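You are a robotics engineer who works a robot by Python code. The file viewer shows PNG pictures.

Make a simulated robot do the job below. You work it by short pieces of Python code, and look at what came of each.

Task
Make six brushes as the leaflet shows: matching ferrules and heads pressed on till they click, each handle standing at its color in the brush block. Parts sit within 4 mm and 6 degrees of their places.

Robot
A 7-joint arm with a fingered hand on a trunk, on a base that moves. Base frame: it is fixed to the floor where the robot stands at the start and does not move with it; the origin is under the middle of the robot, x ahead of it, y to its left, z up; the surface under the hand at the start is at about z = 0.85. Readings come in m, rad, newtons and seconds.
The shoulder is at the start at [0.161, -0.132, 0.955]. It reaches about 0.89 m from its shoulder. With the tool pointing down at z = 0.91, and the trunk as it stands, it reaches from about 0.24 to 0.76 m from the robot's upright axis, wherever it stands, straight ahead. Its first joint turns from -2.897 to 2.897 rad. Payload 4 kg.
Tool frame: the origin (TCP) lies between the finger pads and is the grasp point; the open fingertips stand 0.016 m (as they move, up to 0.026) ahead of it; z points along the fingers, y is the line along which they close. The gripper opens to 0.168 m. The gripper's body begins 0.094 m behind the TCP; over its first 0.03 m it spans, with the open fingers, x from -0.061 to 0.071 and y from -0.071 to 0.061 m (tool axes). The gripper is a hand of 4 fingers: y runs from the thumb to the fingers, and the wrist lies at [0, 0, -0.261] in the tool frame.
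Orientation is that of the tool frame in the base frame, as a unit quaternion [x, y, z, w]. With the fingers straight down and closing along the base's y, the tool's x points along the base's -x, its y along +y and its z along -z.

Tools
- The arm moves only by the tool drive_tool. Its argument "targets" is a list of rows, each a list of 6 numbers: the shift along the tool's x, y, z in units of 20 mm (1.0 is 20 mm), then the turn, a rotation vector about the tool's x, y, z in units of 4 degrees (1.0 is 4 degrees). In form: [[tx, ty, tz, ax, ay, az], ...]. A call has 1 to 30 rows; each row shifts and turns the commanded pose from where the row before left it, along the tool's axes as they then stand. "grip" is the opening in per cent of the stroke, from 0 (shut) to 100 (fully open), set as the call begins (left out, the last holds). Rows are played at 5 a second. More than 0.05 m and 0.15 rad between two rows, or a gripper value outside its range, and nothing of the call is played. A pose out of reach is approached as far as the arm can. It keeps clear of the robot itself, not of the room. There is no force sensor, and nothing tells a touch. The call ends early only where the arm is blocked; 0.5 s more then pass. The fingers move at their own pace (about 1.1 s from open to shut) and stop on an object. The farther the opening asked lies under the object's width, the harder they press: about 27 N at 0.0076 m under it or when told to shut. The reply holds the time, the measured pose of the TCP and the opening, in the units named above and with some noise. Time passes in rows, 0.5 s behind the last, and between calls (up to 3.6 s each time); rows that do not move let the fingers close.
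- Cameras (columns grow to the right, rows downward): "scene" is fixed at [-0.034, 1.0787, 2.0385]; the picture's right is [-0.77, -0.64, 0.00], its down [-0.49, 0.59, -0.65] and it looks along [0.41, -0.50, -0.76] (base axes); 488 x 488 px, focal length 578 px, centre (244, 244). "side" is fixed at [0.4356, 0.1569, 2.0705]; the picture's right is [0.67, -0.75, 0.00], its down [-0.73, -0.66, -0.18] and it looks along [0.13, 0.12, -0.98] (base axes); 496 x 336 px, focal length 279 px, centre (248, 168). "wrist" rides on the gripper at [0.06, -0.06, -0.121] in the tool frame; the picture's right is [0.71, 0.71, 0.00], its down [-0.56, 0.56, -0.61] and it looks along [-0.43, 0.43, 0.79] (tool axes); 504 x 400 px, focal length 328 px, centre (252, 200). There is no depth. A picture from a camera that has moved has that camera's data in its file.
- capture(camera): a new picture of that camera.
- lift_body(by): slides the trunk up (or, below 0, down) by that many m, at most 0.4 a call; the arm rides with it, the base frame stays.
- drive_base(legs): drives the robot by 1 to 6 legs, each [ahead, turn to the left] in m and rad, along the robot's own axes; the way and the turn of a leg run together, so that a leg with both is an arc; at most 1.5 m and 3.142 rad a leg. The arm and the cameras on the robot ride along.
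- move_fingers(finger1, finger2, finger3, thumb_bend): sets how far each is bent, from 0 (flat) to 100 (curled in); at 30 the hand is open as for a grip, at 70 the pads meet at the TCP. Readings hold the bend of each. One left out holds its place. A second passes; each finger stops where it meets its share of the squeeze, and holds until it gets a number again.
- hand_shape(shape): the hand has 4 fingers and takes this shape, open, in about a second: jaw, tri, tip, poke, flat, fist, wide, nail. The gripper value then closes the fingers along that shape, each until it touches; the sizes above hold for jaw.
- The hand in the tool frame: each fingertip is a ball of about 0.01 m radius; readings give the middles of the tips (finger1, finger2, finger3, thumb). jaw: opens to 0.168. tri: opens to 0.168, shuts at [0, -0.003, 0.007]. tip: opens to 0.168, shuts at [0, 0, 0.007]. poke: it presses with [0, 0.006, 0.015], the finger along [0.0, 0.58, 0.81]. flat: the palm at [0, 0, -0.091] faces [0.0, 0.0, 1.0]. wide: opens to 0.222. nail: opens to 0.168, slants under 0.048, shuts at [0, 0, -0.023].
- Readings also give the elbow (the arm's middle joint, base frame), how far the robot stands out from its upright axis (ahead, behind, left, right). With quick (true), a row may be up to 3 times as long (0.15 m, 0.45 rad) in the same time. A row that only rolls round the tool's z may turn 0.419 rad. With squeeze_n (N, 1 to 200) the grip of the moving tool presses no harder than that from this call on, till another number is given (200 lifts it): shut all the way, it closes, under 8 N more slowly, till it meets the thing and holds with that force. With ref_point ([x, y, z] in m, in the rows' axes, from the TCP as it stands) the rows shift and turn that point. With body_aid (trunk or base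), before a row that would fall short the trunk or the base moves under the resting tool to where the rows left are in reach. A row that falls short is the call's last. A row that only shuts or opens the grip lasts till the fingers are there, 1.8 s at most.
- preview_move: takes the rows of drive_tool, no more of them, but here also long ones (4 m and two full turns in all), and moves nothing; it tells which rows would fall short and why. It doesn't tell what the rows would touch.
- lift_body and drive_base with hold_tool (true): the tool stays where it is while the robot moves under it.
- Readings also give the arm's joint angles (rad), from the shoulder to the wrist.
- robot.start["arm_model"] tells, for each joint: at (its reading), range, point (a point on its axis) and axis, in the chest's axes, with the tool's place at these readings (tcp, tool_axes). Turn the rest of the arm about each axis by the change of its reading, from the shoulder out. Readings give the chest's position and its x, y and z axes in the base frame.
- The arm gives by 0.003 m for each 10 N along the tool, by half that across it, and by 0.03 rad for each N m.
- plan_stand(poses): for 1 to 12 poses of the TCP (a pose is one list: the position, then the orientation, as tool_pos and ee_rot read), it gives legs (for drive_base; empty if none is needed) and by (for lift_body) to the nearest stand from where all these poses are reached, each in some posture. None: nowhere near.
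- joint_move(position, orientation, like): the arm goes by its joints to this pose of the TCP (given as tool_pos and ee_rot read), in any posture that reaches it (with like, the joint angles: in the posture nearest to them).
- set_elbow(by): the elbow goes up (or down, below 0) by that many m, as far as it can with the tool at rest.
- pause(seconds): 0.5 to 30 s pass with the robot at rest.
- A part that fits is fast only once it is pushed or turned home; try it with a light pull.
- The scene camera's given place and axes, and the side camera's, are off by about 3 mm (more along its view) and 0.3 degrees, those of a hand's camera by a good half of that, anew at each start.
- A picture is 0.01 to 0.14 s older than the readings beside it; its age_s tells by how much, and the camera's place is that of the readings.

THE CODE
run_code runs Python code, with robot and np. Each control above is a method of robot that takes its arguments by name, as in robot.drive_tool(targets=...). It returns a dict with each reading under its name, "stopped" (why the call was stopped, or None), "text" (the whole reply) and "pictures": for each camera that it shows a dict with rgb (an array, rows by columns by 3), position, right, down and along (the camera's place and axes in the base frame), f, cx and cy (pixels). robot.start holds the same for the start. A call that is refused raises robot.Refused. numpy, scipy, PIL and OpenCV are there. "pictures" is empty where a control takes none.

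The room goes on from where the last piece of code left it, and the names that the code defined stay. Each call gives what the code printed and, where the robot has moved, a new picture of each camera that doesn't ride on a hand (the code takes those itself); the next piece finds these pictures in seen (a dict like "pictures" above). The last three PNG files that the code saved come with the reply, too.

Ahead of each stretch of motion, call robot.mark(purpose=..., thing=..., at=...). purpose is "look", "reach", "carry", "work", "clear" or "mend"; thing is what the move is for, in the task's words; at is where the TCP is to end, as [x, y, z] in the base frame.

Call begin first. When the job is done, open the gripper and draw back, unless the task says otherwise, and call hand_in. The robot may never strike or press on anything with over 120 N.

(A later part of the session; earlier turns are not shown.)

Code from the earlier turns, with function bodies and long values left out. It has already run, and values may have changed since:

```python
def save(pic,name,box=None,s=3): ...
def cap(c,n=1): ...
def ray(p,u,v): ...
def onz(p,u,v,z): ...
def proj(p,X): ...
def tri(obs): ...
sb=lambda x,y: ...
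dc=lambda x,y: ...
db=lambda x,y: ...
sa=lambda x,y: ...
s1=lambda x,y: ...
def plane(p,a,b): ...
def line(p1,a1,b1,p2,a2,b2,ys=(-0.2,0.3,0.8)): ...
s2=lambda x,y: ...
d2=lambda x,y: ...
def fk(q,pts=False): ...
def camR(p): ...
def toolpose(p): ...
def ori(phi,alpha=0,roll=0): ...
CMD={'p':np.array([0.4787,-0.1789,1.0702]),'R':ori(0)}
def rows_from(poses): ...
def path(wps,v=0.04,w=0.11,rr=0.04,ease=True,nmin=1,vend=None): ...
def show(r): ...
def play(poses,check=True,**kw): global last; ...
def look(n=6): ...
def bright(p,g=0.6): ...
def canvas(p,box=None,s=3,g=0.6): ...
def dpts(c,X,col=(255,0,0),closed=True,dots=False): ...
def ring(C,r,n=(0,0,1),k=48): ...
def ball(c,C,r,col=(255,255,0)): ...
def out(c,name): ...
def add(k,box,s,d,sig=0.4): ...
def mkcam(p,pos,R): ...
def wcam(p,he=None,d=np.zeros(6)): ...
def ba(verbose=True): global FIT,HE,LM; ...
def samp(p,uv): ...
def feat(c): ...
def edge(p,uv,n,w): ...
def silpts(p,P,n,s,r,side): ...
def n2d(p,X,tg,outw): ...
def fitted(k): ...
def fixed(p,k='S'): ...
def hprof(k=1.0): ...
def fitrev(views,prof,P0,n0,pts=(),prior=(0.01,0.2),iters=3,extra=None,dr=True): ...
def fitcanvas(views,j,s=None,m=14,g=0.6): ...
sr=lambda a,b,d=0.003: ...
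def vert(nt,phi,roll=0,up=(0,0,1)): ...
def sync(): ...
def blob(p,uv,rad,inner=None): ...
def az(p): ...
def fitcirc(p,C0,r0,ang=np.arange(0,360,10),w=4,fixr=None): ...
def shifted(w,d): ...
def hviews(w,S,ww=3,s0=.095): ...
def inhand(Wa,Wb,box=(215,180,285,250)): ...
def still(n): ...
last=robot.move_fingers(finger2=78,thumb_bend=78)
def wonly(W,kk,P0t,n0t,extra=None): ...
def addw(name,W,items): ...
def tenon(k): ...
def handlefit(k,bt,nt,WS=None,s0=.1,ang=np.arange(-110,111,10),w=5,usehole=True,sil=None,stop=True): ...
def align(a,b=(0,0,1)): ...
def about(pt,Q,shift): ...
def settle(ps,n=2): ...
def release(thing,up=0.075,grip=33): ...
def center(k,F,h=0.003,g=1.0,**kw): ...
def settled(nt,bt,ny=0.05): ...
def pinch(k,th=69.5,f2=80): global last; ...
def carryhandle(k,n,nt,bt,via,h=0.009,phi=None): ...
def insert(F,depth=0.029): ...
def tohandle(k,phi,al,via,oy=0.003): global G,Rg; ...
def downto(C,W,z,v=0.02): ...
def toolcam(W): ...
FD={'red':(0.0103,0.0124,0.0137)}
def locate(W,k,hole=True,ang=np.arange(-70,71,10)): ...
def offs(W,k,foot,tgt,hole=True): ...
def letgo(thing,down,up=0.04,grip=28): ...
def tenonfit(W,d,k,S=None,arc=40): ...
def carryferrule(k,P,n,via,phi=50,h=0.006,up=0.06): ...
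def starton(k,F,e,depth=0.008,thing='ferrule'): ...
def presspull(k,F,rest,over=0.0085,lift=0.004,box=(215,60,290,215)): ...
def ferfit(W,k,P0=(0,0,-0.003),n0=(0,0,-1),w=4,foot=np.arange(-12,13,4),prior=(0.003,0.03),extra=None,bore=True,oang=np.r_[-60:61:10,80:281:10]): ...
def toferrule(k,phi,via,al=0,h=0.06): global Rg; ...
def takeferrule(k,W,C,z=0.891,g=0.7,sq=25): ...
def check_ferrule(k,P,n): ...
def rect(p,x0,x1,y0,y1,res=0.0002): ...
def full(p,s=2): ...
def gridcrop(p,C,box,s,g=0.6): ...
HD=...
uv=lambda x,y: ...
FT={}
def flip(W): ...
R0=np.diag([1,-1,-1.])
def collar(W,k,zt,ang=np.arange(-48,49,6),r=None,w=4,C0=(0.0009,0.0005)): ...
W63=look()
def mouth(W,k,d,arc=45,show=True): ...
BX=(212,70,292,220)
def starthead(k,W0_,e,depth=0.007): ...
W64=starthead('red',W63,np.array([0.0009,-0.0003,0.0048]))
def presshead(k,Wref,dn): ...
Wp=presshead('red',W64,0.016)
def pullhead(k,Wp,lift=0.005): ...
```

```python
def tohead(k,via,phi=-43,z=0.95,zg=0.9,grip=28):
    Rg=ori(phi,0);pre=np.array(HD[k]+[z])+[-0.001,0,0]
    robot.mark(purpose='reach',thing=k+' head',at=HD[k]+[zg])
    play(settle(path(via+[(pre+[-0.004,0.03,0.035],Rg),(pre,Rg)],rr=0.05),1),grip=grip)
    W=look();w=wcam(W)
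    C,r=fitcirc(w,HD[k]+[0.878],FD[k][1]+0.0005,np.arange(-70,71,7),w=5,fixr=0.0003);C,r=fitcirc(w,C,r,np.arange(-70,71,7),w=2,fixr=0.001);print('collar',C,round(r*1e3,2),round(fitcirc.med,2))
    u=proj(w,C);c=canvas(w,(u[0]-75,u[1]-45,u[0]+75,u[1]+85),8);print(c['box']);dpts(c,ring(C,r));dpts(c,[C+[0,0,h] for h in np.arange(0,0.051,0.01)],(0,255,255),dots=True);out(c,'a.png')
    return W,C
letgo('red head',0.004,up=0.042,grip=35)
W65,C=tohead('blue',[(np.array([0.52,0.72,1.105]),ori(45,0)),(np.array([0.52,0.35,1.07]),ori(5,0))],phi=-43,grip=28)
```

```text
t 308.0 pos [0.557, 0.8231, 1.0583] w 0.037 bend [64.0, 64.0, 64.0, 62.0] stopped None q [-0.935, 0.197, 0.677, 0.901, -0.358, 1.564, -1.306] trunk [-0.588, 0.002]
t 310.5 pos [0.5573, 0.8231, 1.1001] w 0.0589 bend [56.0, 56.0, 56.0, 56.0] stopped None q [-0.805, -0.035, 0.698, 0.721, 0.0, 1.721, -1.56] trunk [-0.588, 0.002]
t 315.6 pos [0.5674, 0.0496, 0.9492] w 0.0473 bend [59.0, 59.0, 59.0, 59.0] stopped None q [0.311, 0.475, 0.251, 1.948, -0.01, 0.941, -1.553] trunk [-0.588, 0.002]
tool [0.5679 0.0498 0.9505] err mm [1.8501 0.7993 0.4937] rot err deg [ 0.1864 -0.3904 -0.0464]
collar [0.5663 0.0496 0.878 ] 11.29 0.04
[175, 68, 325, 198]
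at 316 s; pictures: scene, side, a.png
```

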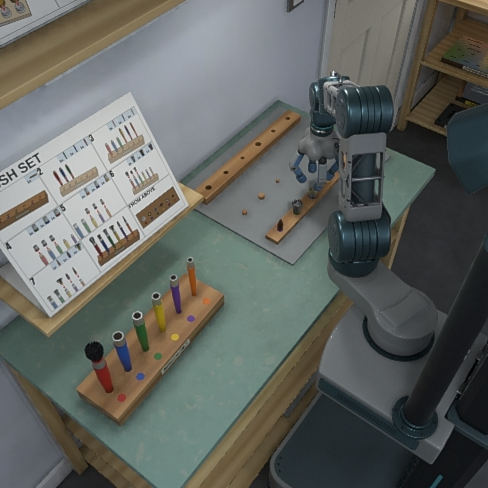

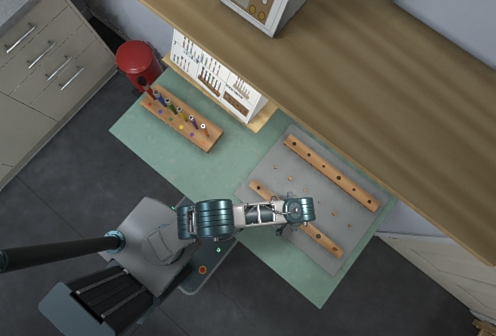

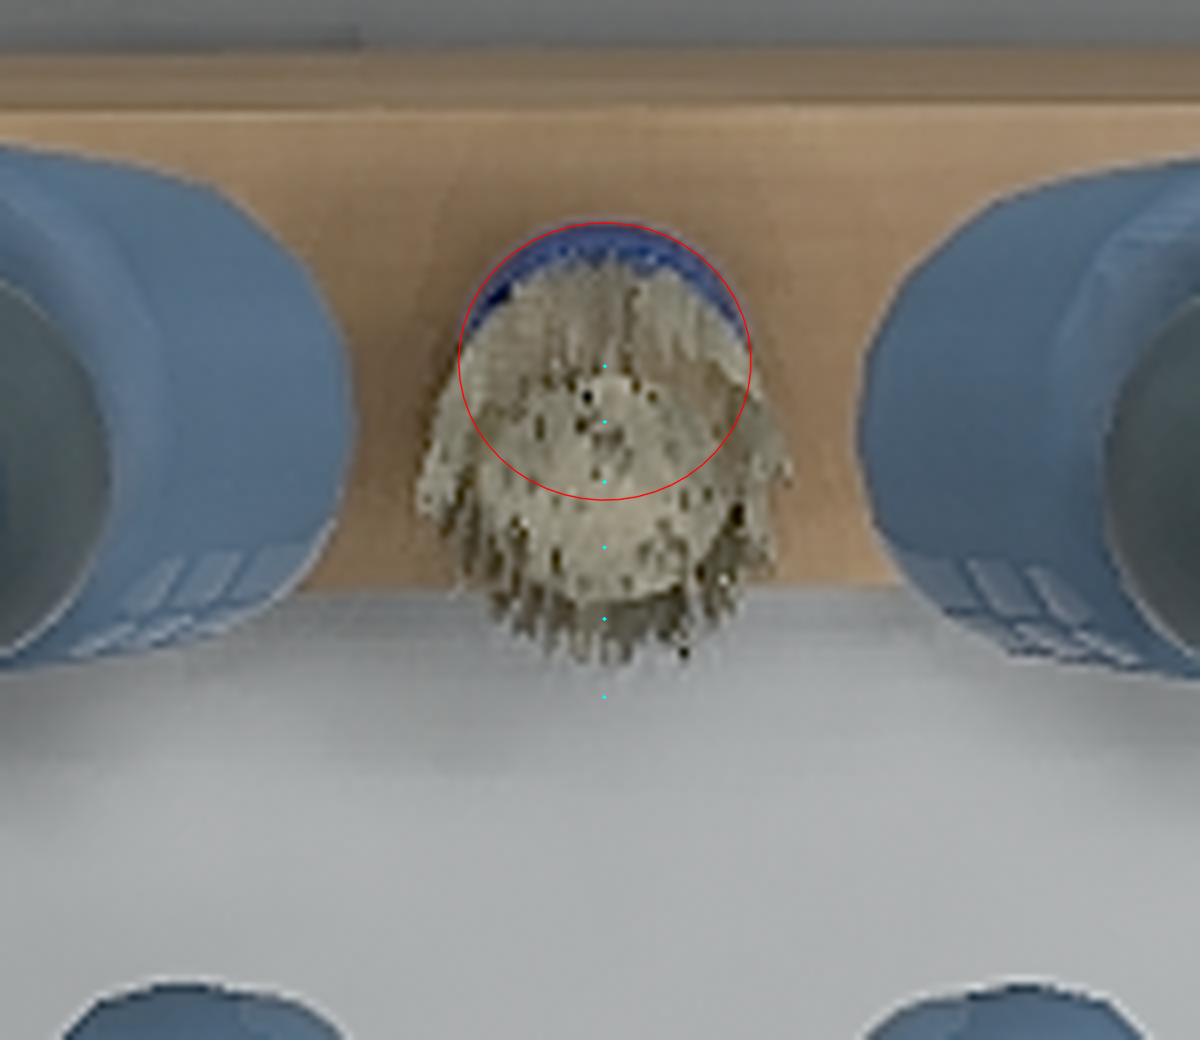

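```python
def takehead(k,W,C,z,grip,g=0.7,sq=25):
    d=(C-W['t'])*g;p=np.array([CMD['p'][0]+d[0],CMD['p'][1]+d[1],z])
    play(path([(np.array([p[0],p[1],z+0.033]),None),(p,None)],v=0.02,rr=0.01))
    Wa=look()
    play(still(3),grip=grip,squeeze_n=sq);print(last['fingertips'])
    Wb=look();out([canvas(Wa,(195,100,310,250),7),canvas(Wb,(195,100,310,250),7)],'b.png');return Wa,Wb
Wa,Wb=takehead('blue',W65,C+[0.0003,0,0],0.896,7.5)
for zt in(0.017,0.019,0.021): collar(Wb,'blue',zt,np.arange(-30,31,5),w=3)
```

```text
t 317.2 pos [0.5679, 0.0509, 0.8955] w 0.0473 bend [59.0, 59.0, 59.0, 59.0] stopped None q [0.311, 0.475, 0.361, 2.009, -0.007, 0.768, -1.557] trunk [-0.588, 0.002]
tool [0.5679 0.0516 0.8972] err mm [2.7929 2.7161 1.2424] rot err deg [ 0.1111 -0.359  -0.0241]
t 319.3 pos [0.5669, 0.0493, 0.8944] w 0.0254 bend [66.0, 65.0, 65.0, 64.0] stopped None q [0.311, 0.476, 0.361, 2.011, -0.009, 0.766, -1.559] trunk [-0.588, 0.002]
[[0.0198, 0.0001, 0.0063], [0.0006, 0.0202, 0.0057], [-0.0195, 0.0003, 0.0051], [-0.0003, -0.0176, 0.0048]]
tool [0.5675 0.0498 0.8976] err mm [2.3693 0.972  1.5623] rot err deg [ 0.0259 -0.4419 -0.0672]
collar in tool mm [ 1.   1.6 17. ] med 0.36
collar in tool mm [ 1.1 -1.2 19. ] med 0.15
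collar in tool mm [ 0.4 -0.5 21. ] med 0.14
at 319 s; pictures: scene, side, b.png
```

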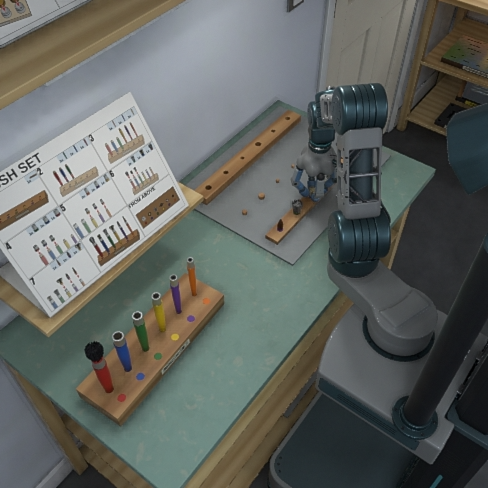

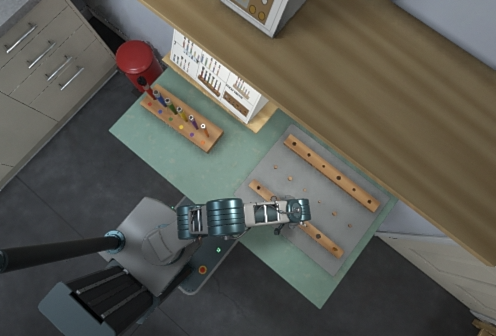

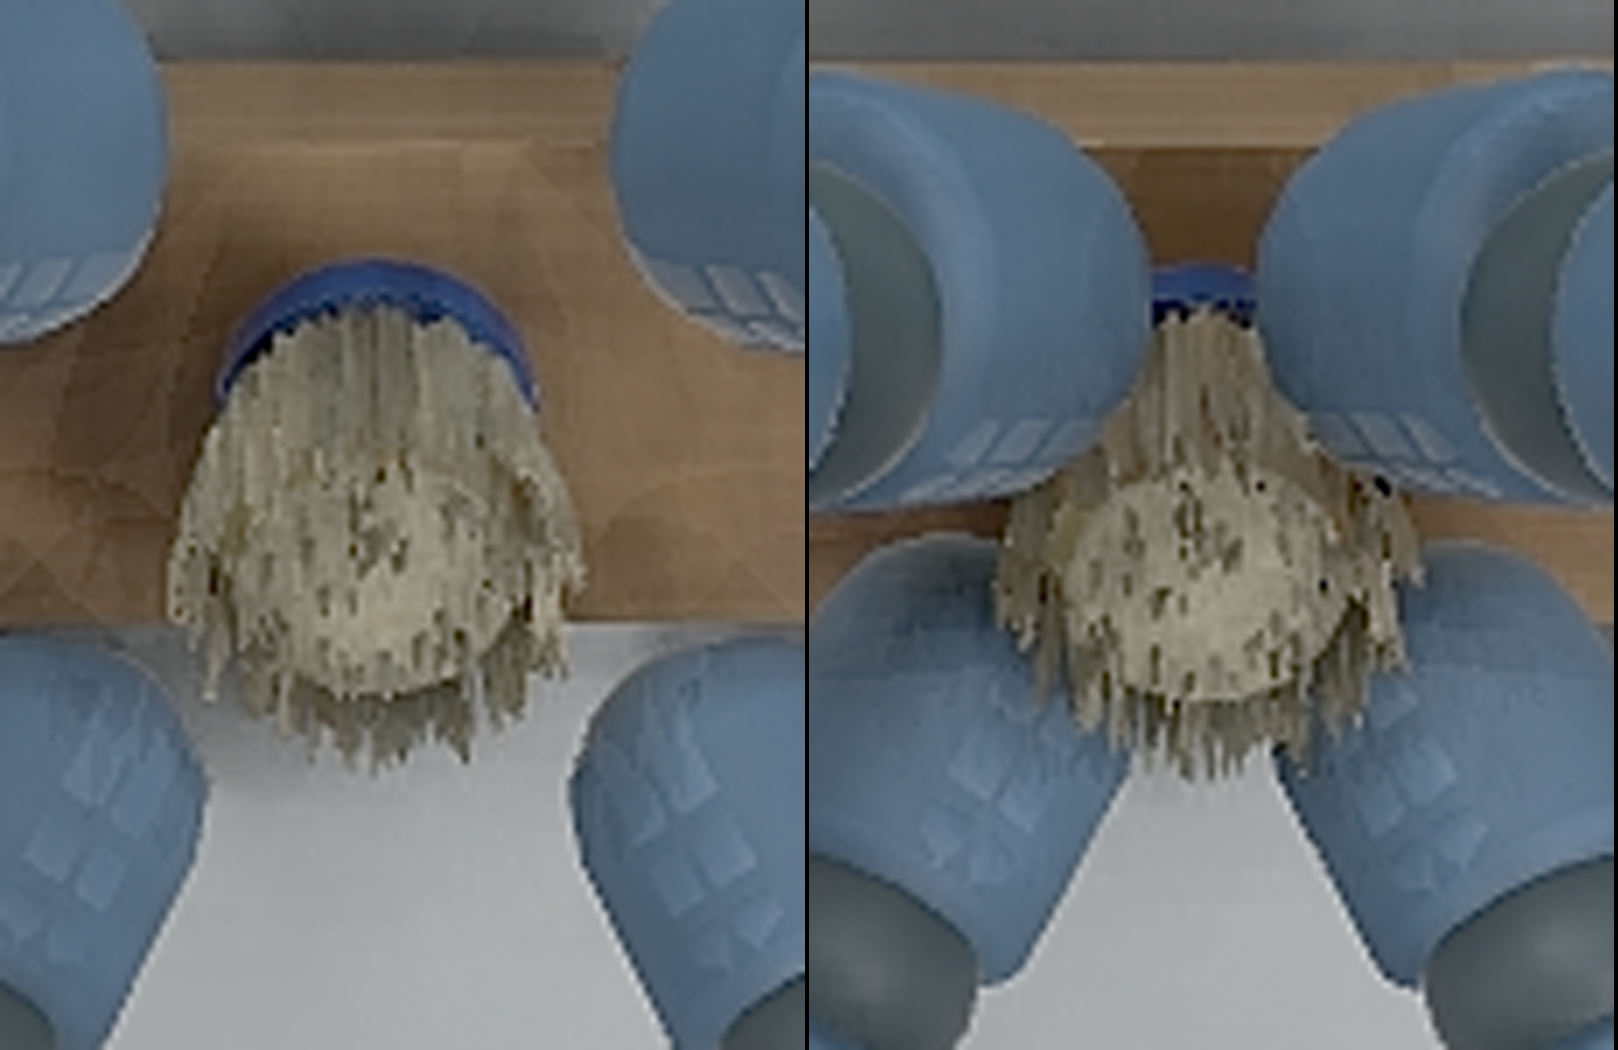

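```python
def carryhead(k,col,via,phi=50,gap=0.007,up=0.08):
    Rp=ori(phi,0);hov=FT[k]+[0,0,0.014+gap]-Rp@col-[0.001,0,0]
    robot.mark(purpose='carry',thing=k+' head',at=(FT[k]-Rp@col).tolist())
    ps=path([(CMD['p']+[0,0,up],None)]+via+[(hov+[-0.005,-0.005,0.025],Rp),(hov,Rp)],rr=0.04)
    play(settle(ps,3));print(last['fingertips'])
    W=look();S=cap('scene',12);s=fixed(S);u=proj(s,FT[k])
    out([canvas(Wb,(215,70,290,220),7),canvas(W,(215,70,290,220),7),canvas(s,(u[0]-22,u[1]-40,u[0]+22,u[1]+25),14)],'a.png');return W,S
W66,S66=carryhead('blue',np.array([0.0008,-0.0007,0.020]),[(np.array([0.53,0.28,1.07]),ori(0,0)),(np.array([0.525,0.62,1.09]),ori(42,0))])
d=locate(W66,'blue');T,nn,c=mouth(W66,'blue',d,arc=30);out([c,canvas(W66,(230,100,275,150),18)],'b.png')
```

```text
t 325.3 pos [0.5632, 0.7645, 1.0658] w 0.0248 bend [66.0, 65.0, 65.0, 64.0] stopped None q [-0.719, -0.063, 0.45, 1.237, 0.026, 1.452, -1.642] trunk [-0.588, 0.002]
[[0.0179, -0.0004, 0.0048], [0.0006, 0.0202, 0.0057], [-0.0195, 0.0003, 0.0051], [-0.0003, -0.0176, 0.0048]]
tool [0.5634 0.7644 1.0669] err mm [2.0613 1.4011 0.8777] rot err deg [ 0.     -0.1767 -0.0267]
dot [ 0.9 -0.1  0. ] r 8.89 med 0.04 hole [0.  0.4 0. ] r 8.91 med 0.05
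fit P [0.5625 0.7609 1.025 ] n [-0.0001 -0.0064  1.    ] lean deg 0.4 sd mm [0.12 0.27 0.4 ] sd deg [0.09 0.24] dr [0.62 0.04] med px [0.19 0.03]
mouth - FT mm [ 0.1 -1.  -0. ]
at 325 s; pictures: scene, side, a.png, b.png
```

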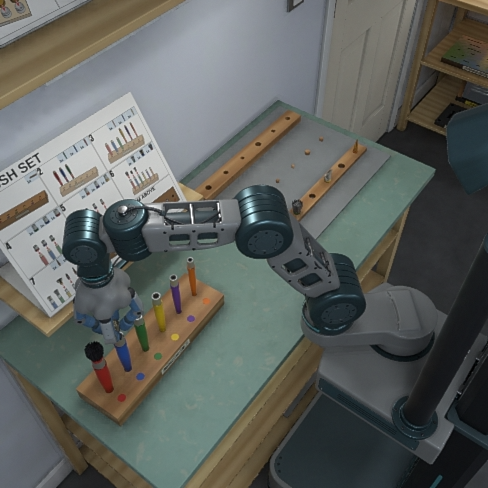

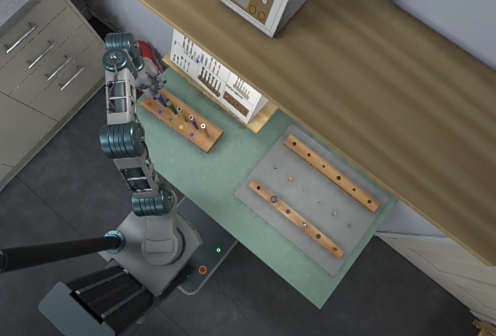

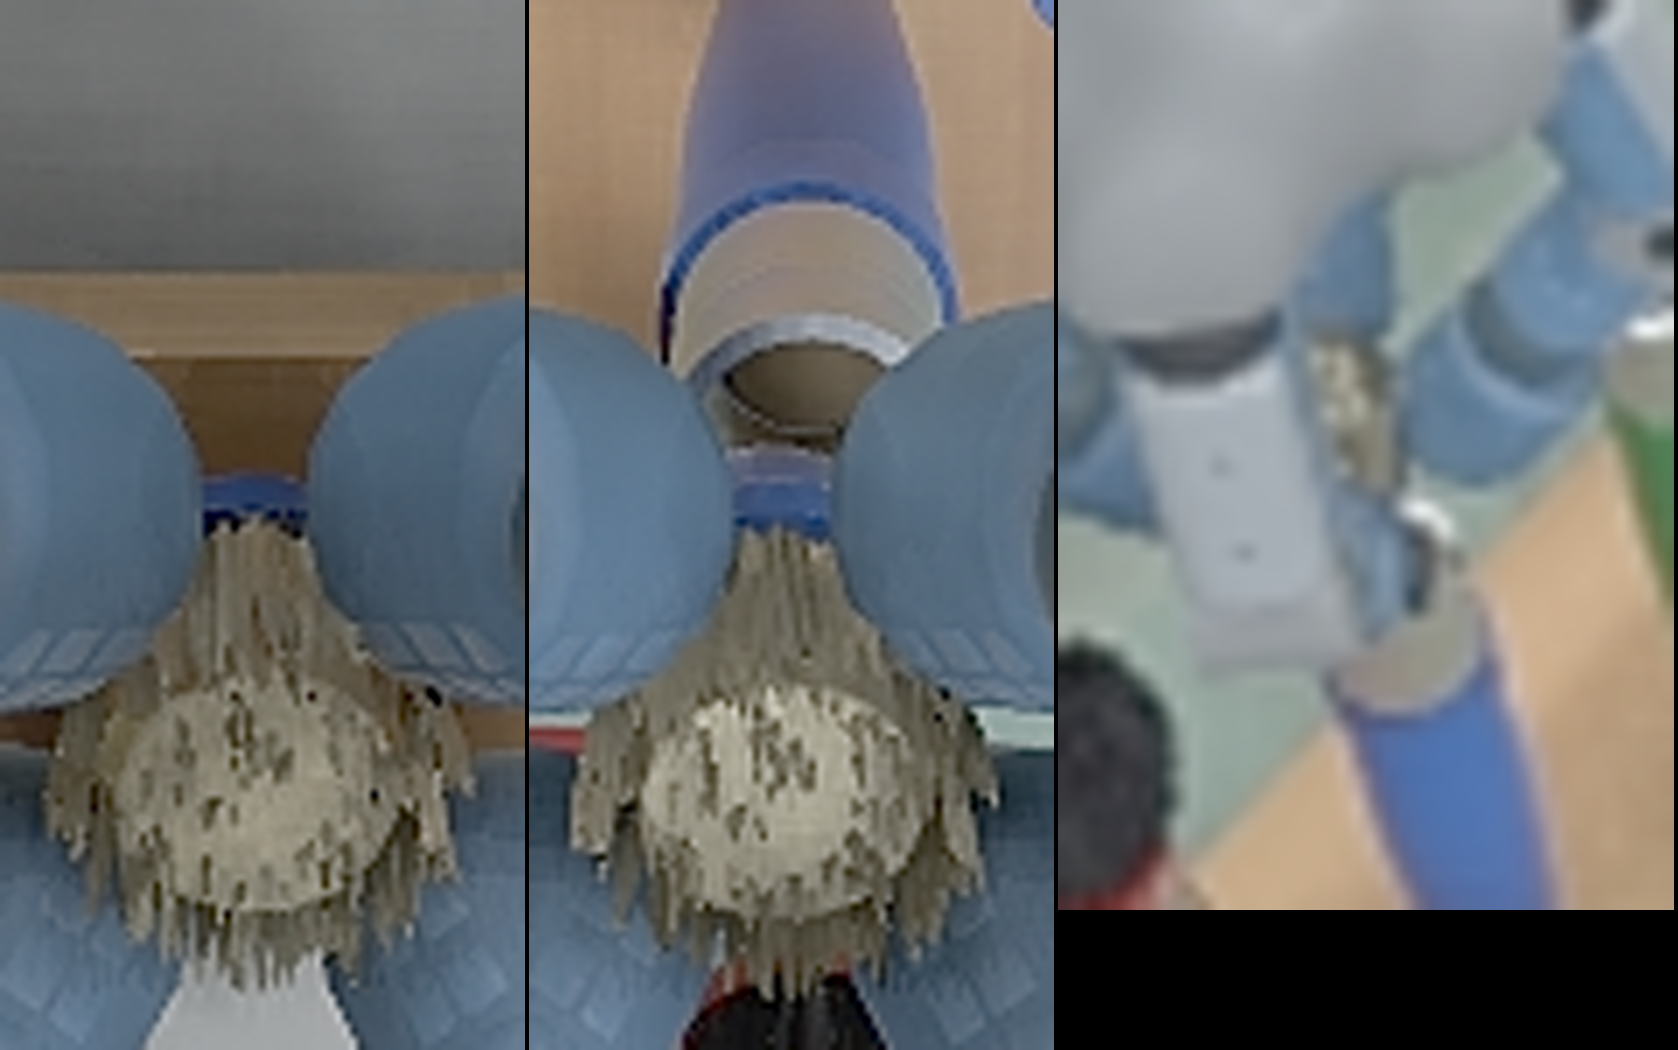

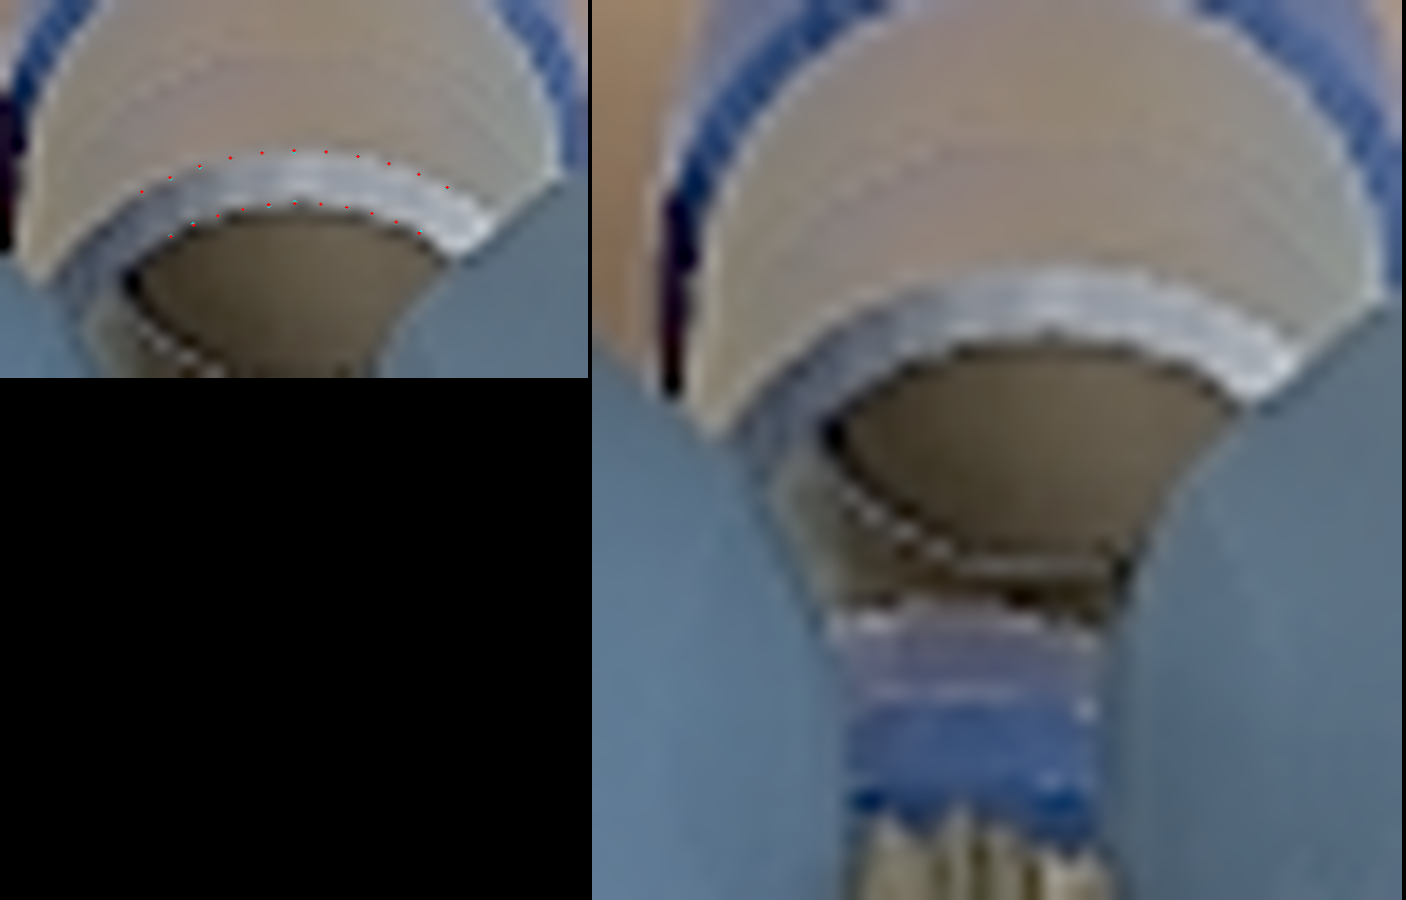

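```python
def edgept(W,u,v,r,zt):
    """tool-frame centre of a ring of radius r at depth zt whose near edge is at pixel (u,v)"""
    p=flip(W);X=onz(p,u,v,-zt);e=p['position']-X;e[2]=0;e/=np.linalg.norm(e);return R0@(X-e*r)
def vs(W,d,T,Pt): return W['t']+d+W['R']@Pt-T
print('red check: collar',edgept(W63,251,121.0,0.0124,0.0335)*1e3,'stem',edgept(W63,251,116.2,0.010,0.0475)*1e3)
for zt in(0.018,0.020,0.022):
    a=edgept(W66,250.8,138.9,0.0114,zt);b=edgept(W66,250.8,133.3,0.009,zt+0.014)
    print(zt,'collar',(a*1e3).round(1),'stem',(b*1e3).round(1),'vs mouth',(vs(W66,d,T,b)*1e3).round(1))
p=flip(W66);C,r=fitcirc(p,R0@edgept(W66,250.8,133.3,0.009,0.034),0.009,np.arange(-22,23,4),w=1.5,fixr=0.00003);print(R0@C*1e3,fitcirc.med,vs(W66,d,T,R0@C)*1e3)
# where the collar stood before the fingers closed
for z in(0.876,0.878,0.880):
    C,r=fitcirc(wcam(Wa),[0.567,0.0496,z],0.0114,np.arange(-80,81,6),w=3,fixr=0.003);print(z,C,r,fitcirc.med,(Wa['R'].T@(C-Wa['t'])*1e3).round(1))
```

```text
red check: collar [ 1.7364 -1.8683 33.5   ] stem [ 0.9022 -1.0733 47.5   ]
0.018 collar [ 1.1 -1.3 18. ] stem [-0.2 -0.1 32. ] vs mouth [2.1 3.4 9.9]
0.02 collar [ 0.3 -0.5 20. ] stem [-0.9  0.6 34. ] vs mouth [2.1 4.4 7.9]
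0.022 collar [-0.4  0.2 22. ] stem [-1.6  1.3 36. ] vs mouth [2.  5.4 5.9]
[-1.3667  0.2445 34.    ] 0.055379106910659316 [2.6433 4.5326 7.9269]
0.876 [0.5669 0.0506 0.876 ] 0.011163911806666628 0.03851883393205183 [ 0.1 -1.5 21.2]
0.878 [0.5655 0.0505 0.878 ] 0.010804872449476487 0.04780144553520371 [ 1.1 -2.5 19.2]
0.88 [0.5687 0.0501 0.88  ] 0.011590324072109722 0.3577201138481069 [-1.5 -0.6 17.2]
at 325 s; pictures: none, as the robot has not moved
```

```python
SL=0.012
def closein(k,e,gap=0.003,box=(225,90,280,160)):
    R=CMD['R'].copy();p0=CMD['p'].copy();p1=p0-[e[0],e[1],e[2]-gap]
    robot.mark(purpose='work',thing=k+' head',at=(p1-[0,0,gap+SL]).tolist())
    play([(p0+(p1-p0)*[0.7,0.7,0.5],R),(p1,R),(p1,R)])
    W=look();d=locate(W,k,False);out(canvas(W,box,16),'a.png');return W,d
W67,d=closein('blue',np.array([0.0023,0.0032,0.009]))
print('collar axis vs mouth',(vs(W67,d,T,np.array([0.0001,-0.0005,0.032]))*1e3).round(1))
```

```text
t 326.4 pos [0.5594, 0.7591, 1.0595] w 0.0251 bend [66.0, 65.0, 65.0, 64.0] stopped None q [-0.717, -0.065, 0.428, 1.292, 0.021, 1.421, -1.637] trunk [-0.588, 0.002]
tool [0.5612 0.7614 1.0617] err mm [2.1646 1.6131 1.6635] rot err deg [ 0.0025 -0.3282 -0.0829]
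dot [-0.7 -1.2  0. ] r 8.90 med 0.04
collar axis vs mouth [-1.5 -1.1  4.7]
at 326 s; pictures: scene, side, a.png
```

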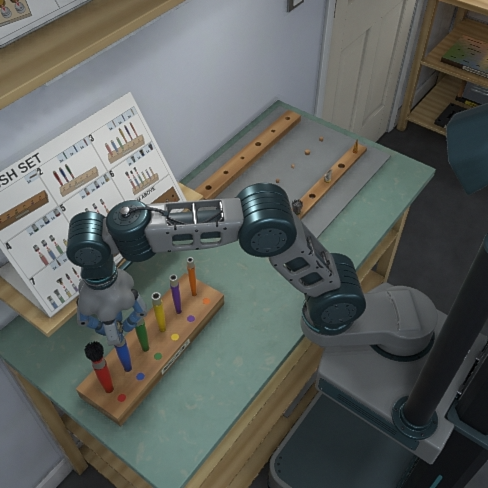

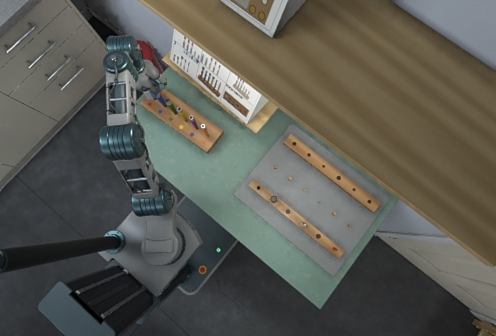

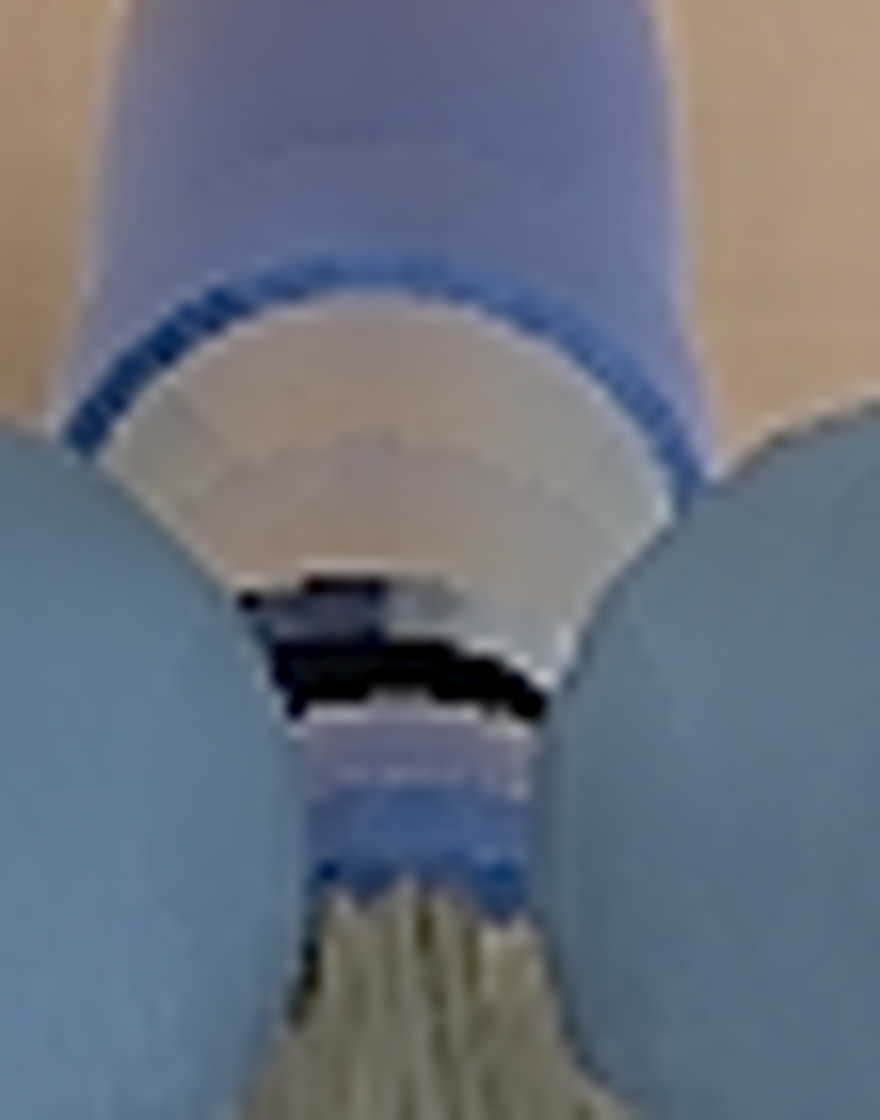

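```python
def goin(k,Wref,e,depth=0.006):
    R=CMD['R'].copy();p1=CMD['p']-[e[0],e[1],0.001];p2=CMD['p']-[e[0],e[1],e[2]+depth]
    play([(p1,R)]+[(p1+(p2-p1)*t,R) for t in(0.12,0.35,0.65,1)]);print(last['fingertips'])
    W=look();d=locate(W,k,False);print('tool vs FT',((W['t']+d-FT[k])*1e3).round(1))
    out([canvas(Wref,BX,7),canvas(W,BX,7)],'a.png');return W
W68=goin('blue',W67,np.array([-0.001,-0.0006,0.004]))
```

```text
t 327.9 pos [0.5603, 0.76, 1.0513] w 0.0246 bend [66.0, 65.0, 66.0, 65.0] stopped None q [-0.714, -0.066, 0.431, 1.318, 0.016, 1.391, -1.634] trunk [-0.588, 0.002]
[[0.0179, -0.0004, 0.0048], [0.0006, 0.0202, 0.0057], [-0.0185, -0.0002, 0.0061], [-0.0003, -0.0176, 0.0048]]
tool [0.5613 0.7599 1.0528] err mm [ 1.2881 -0.4688  2.7916] rot err deg [ 0.0113 -0.2011 -0.0775]
dot [0.5 0.3 0. ] r 8.91 med 0.04
tool vs FT [-0.5 -1.7 27.8]
at 328 s; pictures: scene, side, a.png
```

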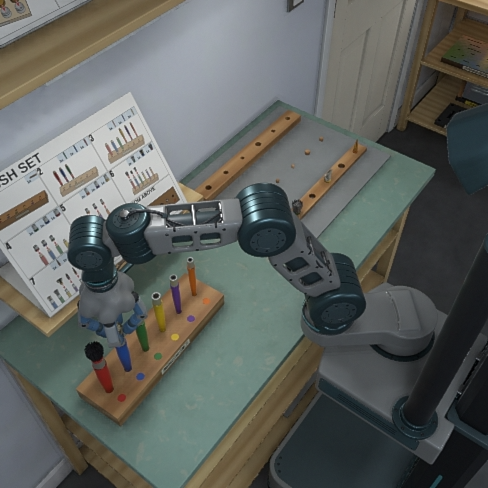

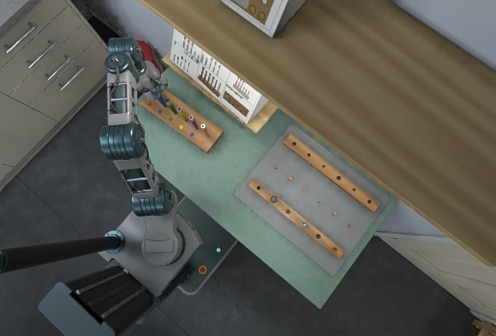

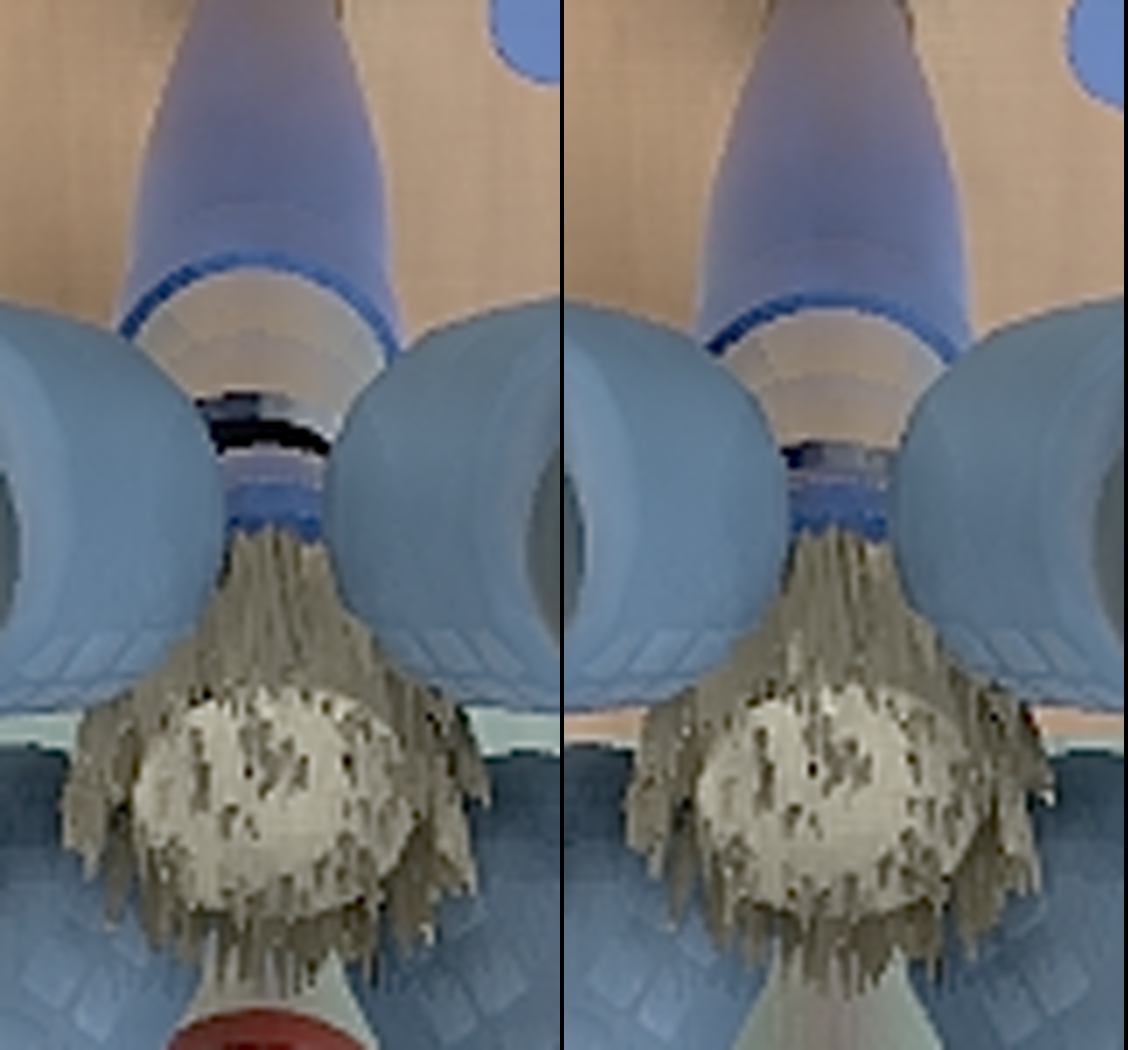

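```python
Wp=presshead('blue',W68,0.0145);import shutil;shutil.copy('a.png','b.png')
Wl=pullhead('blue',Wp,0.0055)
```

```text
t 329.3 pos [0.5605, 0.7606, 1.0435] w 0.025 bend [67.0, 65.0, 66.0, 65.0] stopped None q [-0.712, -0.068, 0.431, 1.346, 0.009, 1.358, -1.627] trunk [-0.588, 0.002]
[[0.0179, -0.0004, 0.0048], [0.001, 0.0195, 0.0058], [-0.0185, -0.0001, 0.0056], [-0.0003, -0.0176, 0.0048]]
tool [0.561  0.7599 1.0453] err mm [ 0.934  -0.4594  9.8317] rot err deg [ 0.25   -0.3297 -0.1279]
dot [-0.   0.2  0. ] r 8.92 med 0.04
tool vs FT [-1.4 -1.8 20.3]
t 330.3 pos [0.5621, 0.7608, 1.0505] w 0.0257 bend [66.0, 65.0, 65.0, 64.0] stopped None q [-0.71, -0.068, 0.435, 1.318, 0.007, 1.388, -1.627] trunk [-0.588, 0.002]
[[0.0179, -0.0004, 0.0048], [0.0002, 0.0193, 0.0065], [-0.0202, 0.0002, 0.0055], [-0.0003, -0.0176, 0.0048]]
tool [0.5626 0.7602 1.0511] err mm [ 2.6064 -0.1803  2.0585] rot err deg [ 0.0449 -0.0646 -0.2168]
dot [-0.2 -0.5  0. ] r 8.92 med 0.04
tool vs FT [ 0.1 -2.2 26.1]
at 330 s; pictures: scene, side, b.png, a.png
```

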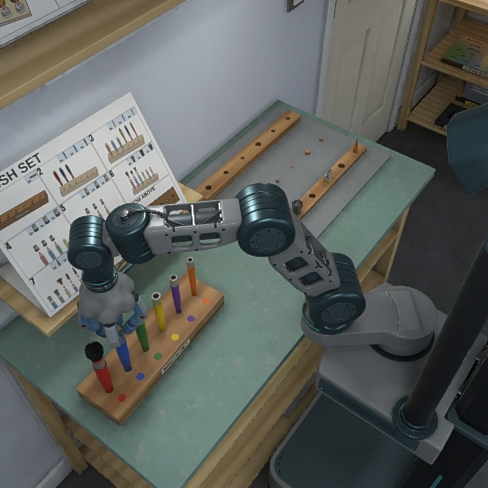

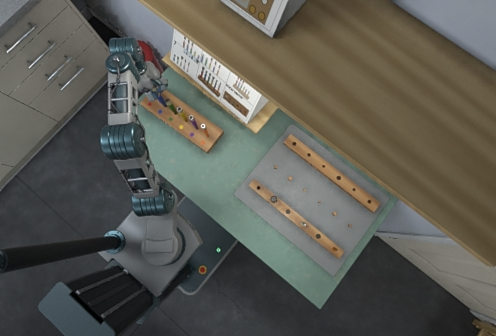

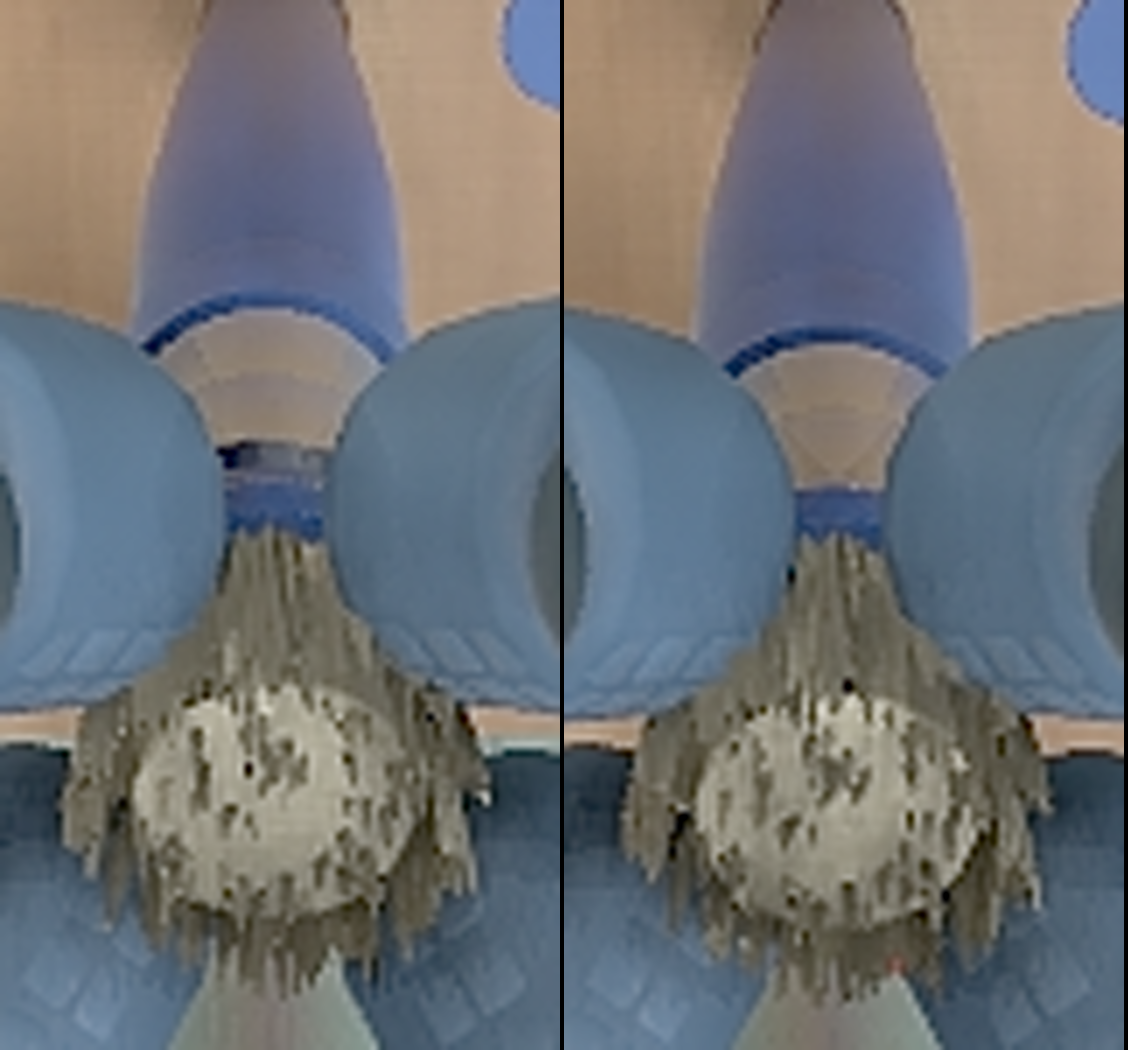

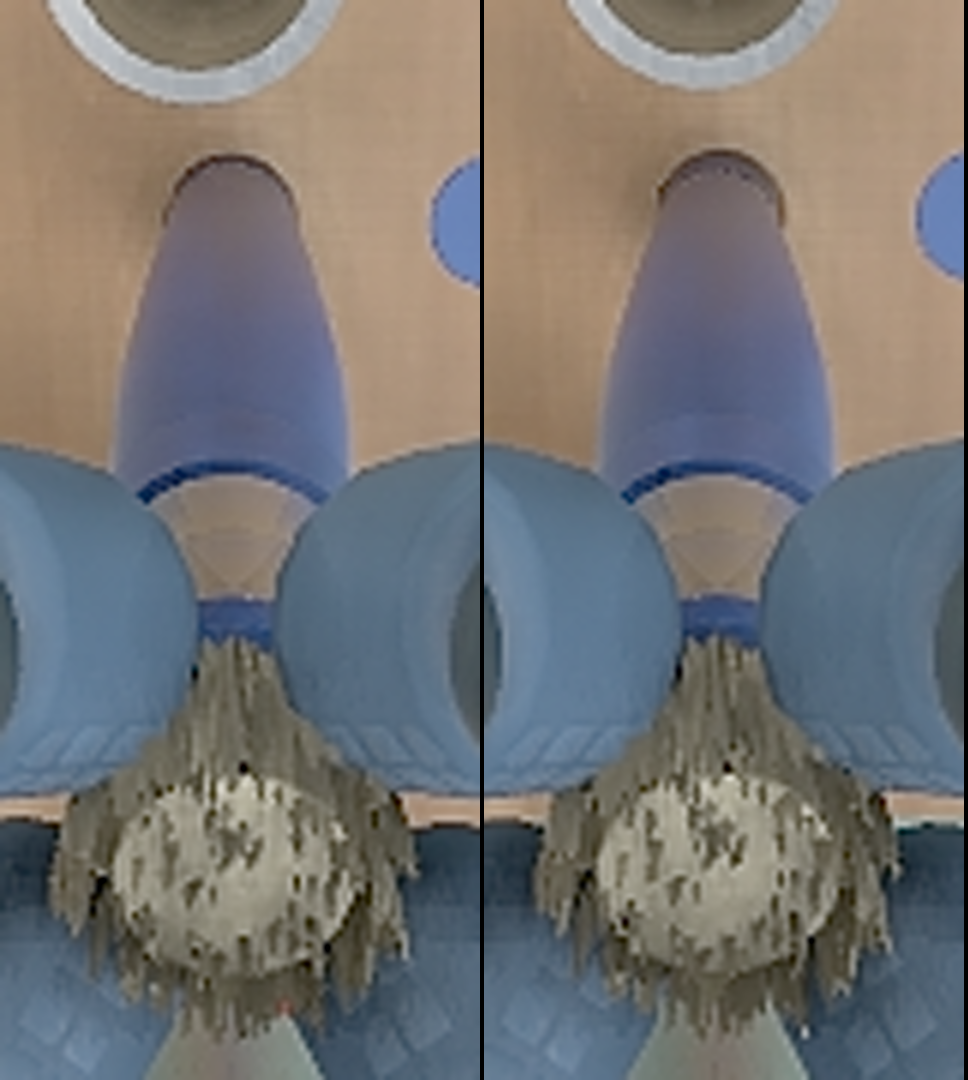

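```python
letgo('blue head',0.0052,up=0.04,grip=30)
W69,C=tohead('green',[(np.array([0.525,0.66,1.09]),ori(42,0)),(np.array([0.52,0.38,1.07]),ori(5,0))],phi=-43,z=0.955,grip=None)
```

```text
t 330.8 pos [0.5617, 0.7614, 1.0445] w 0.0252 bend [66.0, 65.0, 65.0, 64.0] stopped None q [-0.709, -0.07, 0.438, 1.332, 0.007, 1.372, -1.627] trunk [-0.588, 0.002]
t 333.4 pos [0.5615, 0.7611, 1.0831] w 0.0524 bend [58.0, 58.0, 58.0, 58.0] stopped None q [-0.709, -0.079, 0.433, 1.201, 0.042, 1.504, -1.653] trunk [-0.588, 0.002]
t 338.3 pos [0.5642, 0.1289, 0.9535] w 0.0524 bend [58.0, 58.0, 58.0, 58.0] stopped None q [0.168, 0.504, 0.106, 2.122, -0.009, 0.913, -1.438] trunk [-0.588, 0.002]
tool [0.5641 0.1278 0.9558] err mm [ 1.632  -1.206   0.8039] rot err deg [ 0.183  -0.3309 -0.1793]
collar [0.5623 0.1283 0.878 ] 10.03 0.07
[176, 65, 326, 195]
at 338 s; pictures: scene, side, a.png
```

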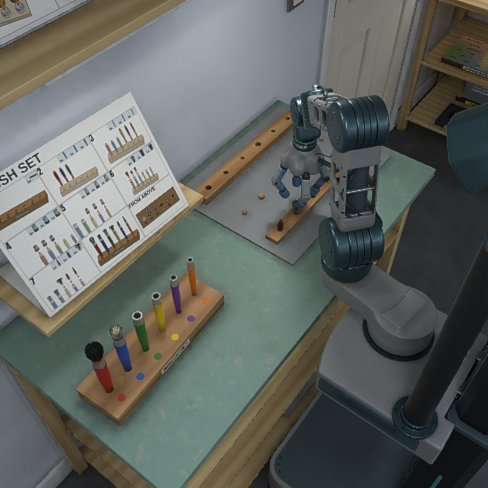

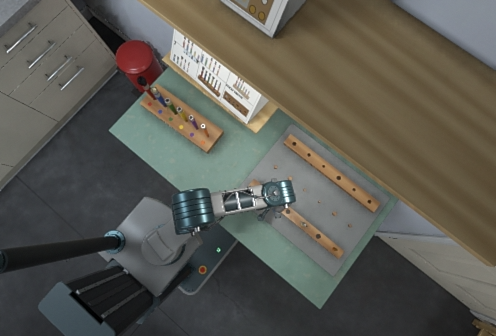

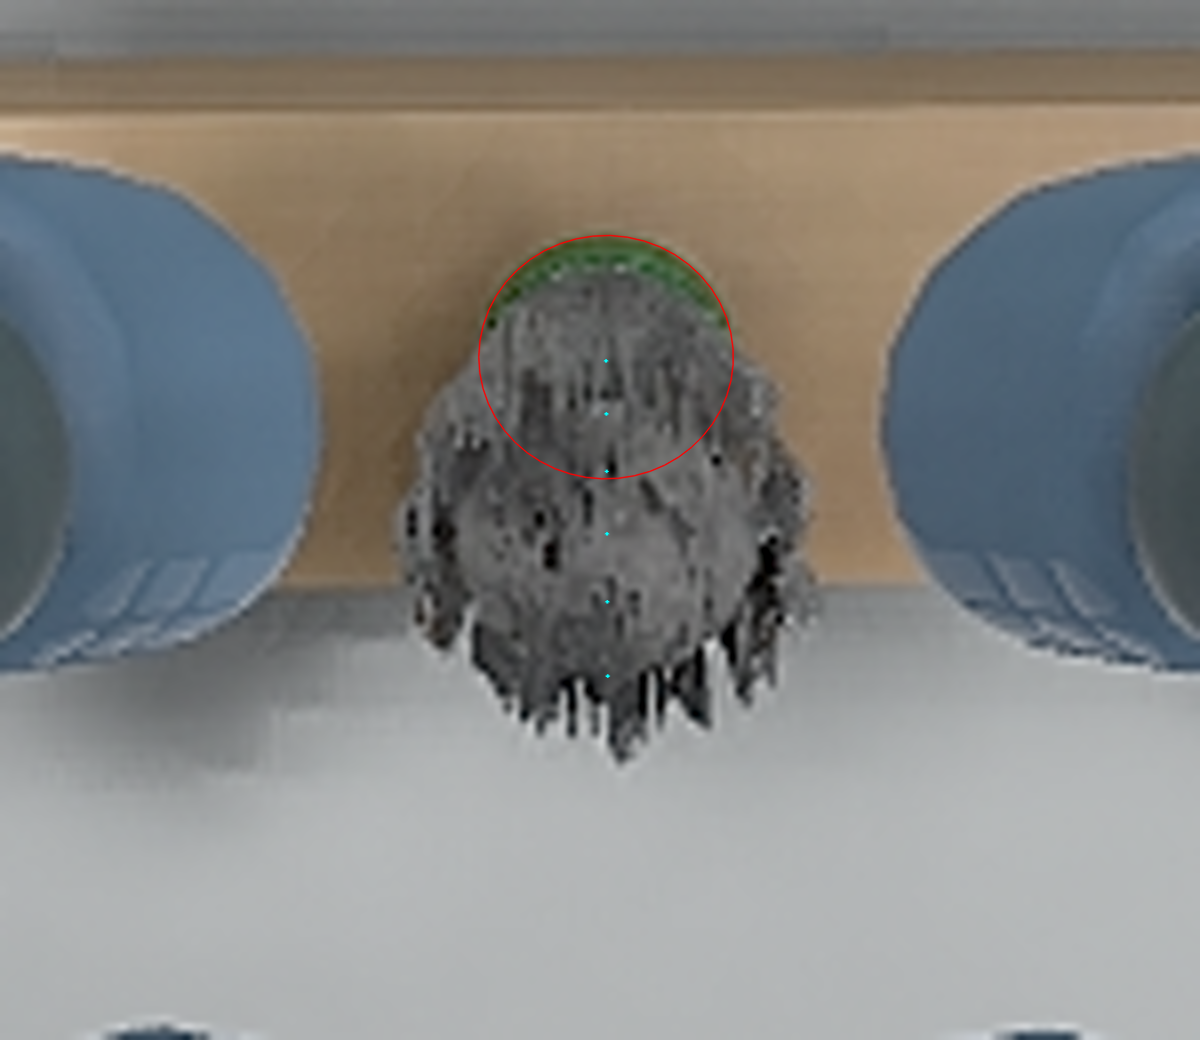

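```python
Wa,Wb=takehead('green',W69,C+[0.0005,0,0],0.899,7.0)
for zt in(0.022,0.024,0.026): collar(Wb,'green',zt,np.arange(-25,26,5),w=3)
for z in(0.874,0.876,0.878):
    C_,r=fitcirc(wcam(Wa),[C[0],C[1],z],0.0104,np.arange(-80,81,6),w=4,fixr=0.003);print(z,C_,r,fitcirc.med,(Wa['R'].T@(C_-Wa['t'])*1e3).round(1))
```

```text
t 340.0 pos [0.5633, 0.1299, 0.8983] w 0.0524 bend [58.0, 58.0, 58.0, 58.0] stopped None q [0.169, 0.501, 0.229, 2.194, -0.007, 0.717, -1.44] trunk [-0.588, 0.002]
tool [0.5632 0.1305 0.8997] err mm [1.6428 1.1687 0.7124] rot err deg [ 0.169  -0.2703 -0.136 ]
t 341.3 pos [0.5636, 0.1299, 0.8979] w 0.0275 bend [66.0, 65.0, 65.0, 64.0] stopped None q [0.169, 0.501, 0.23, 2.194, -0.007, 0.716, -1.44] trunk [-0.588, 0.002]
[[0.0181, 0.0, 0.0047], [-0.0005, 0.0202, 0.0057], [-0.0194, 0.0003, 0.0046], [0.0001, -0.0182, 0.0044]]
tool [0.5636 0.1306 0.8994] err mm [1.9975 1.2051 0.3522] rot err deg [ 0.1797 -0.2965 -0.1267]
collar in tool mm [ 0.4 -1.2 22. ] med 0.12
collar in tool mm [-0.3 -0.4 24. ] med 0.1
collar in tool mm [-1.   0.4 26. ] med 0.07
0.874 [0.5635 0.1302 0.874 ] 0.010138262221936931 0.05496680343270925 [-0.4 -0.2 25.7]
0.876 [0.5623 0.1302 0.876 ] 0.00997458227608314 0.04969041599463574 [ 0.4 -1.  23.7]
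0.878 [0.5611 0.1301 0.878 ] 0.009831520005619295 0.050647206176893146 [ 1.3 -1.8 21.7]
at 341 s; pictures: scene, side, b.png
```

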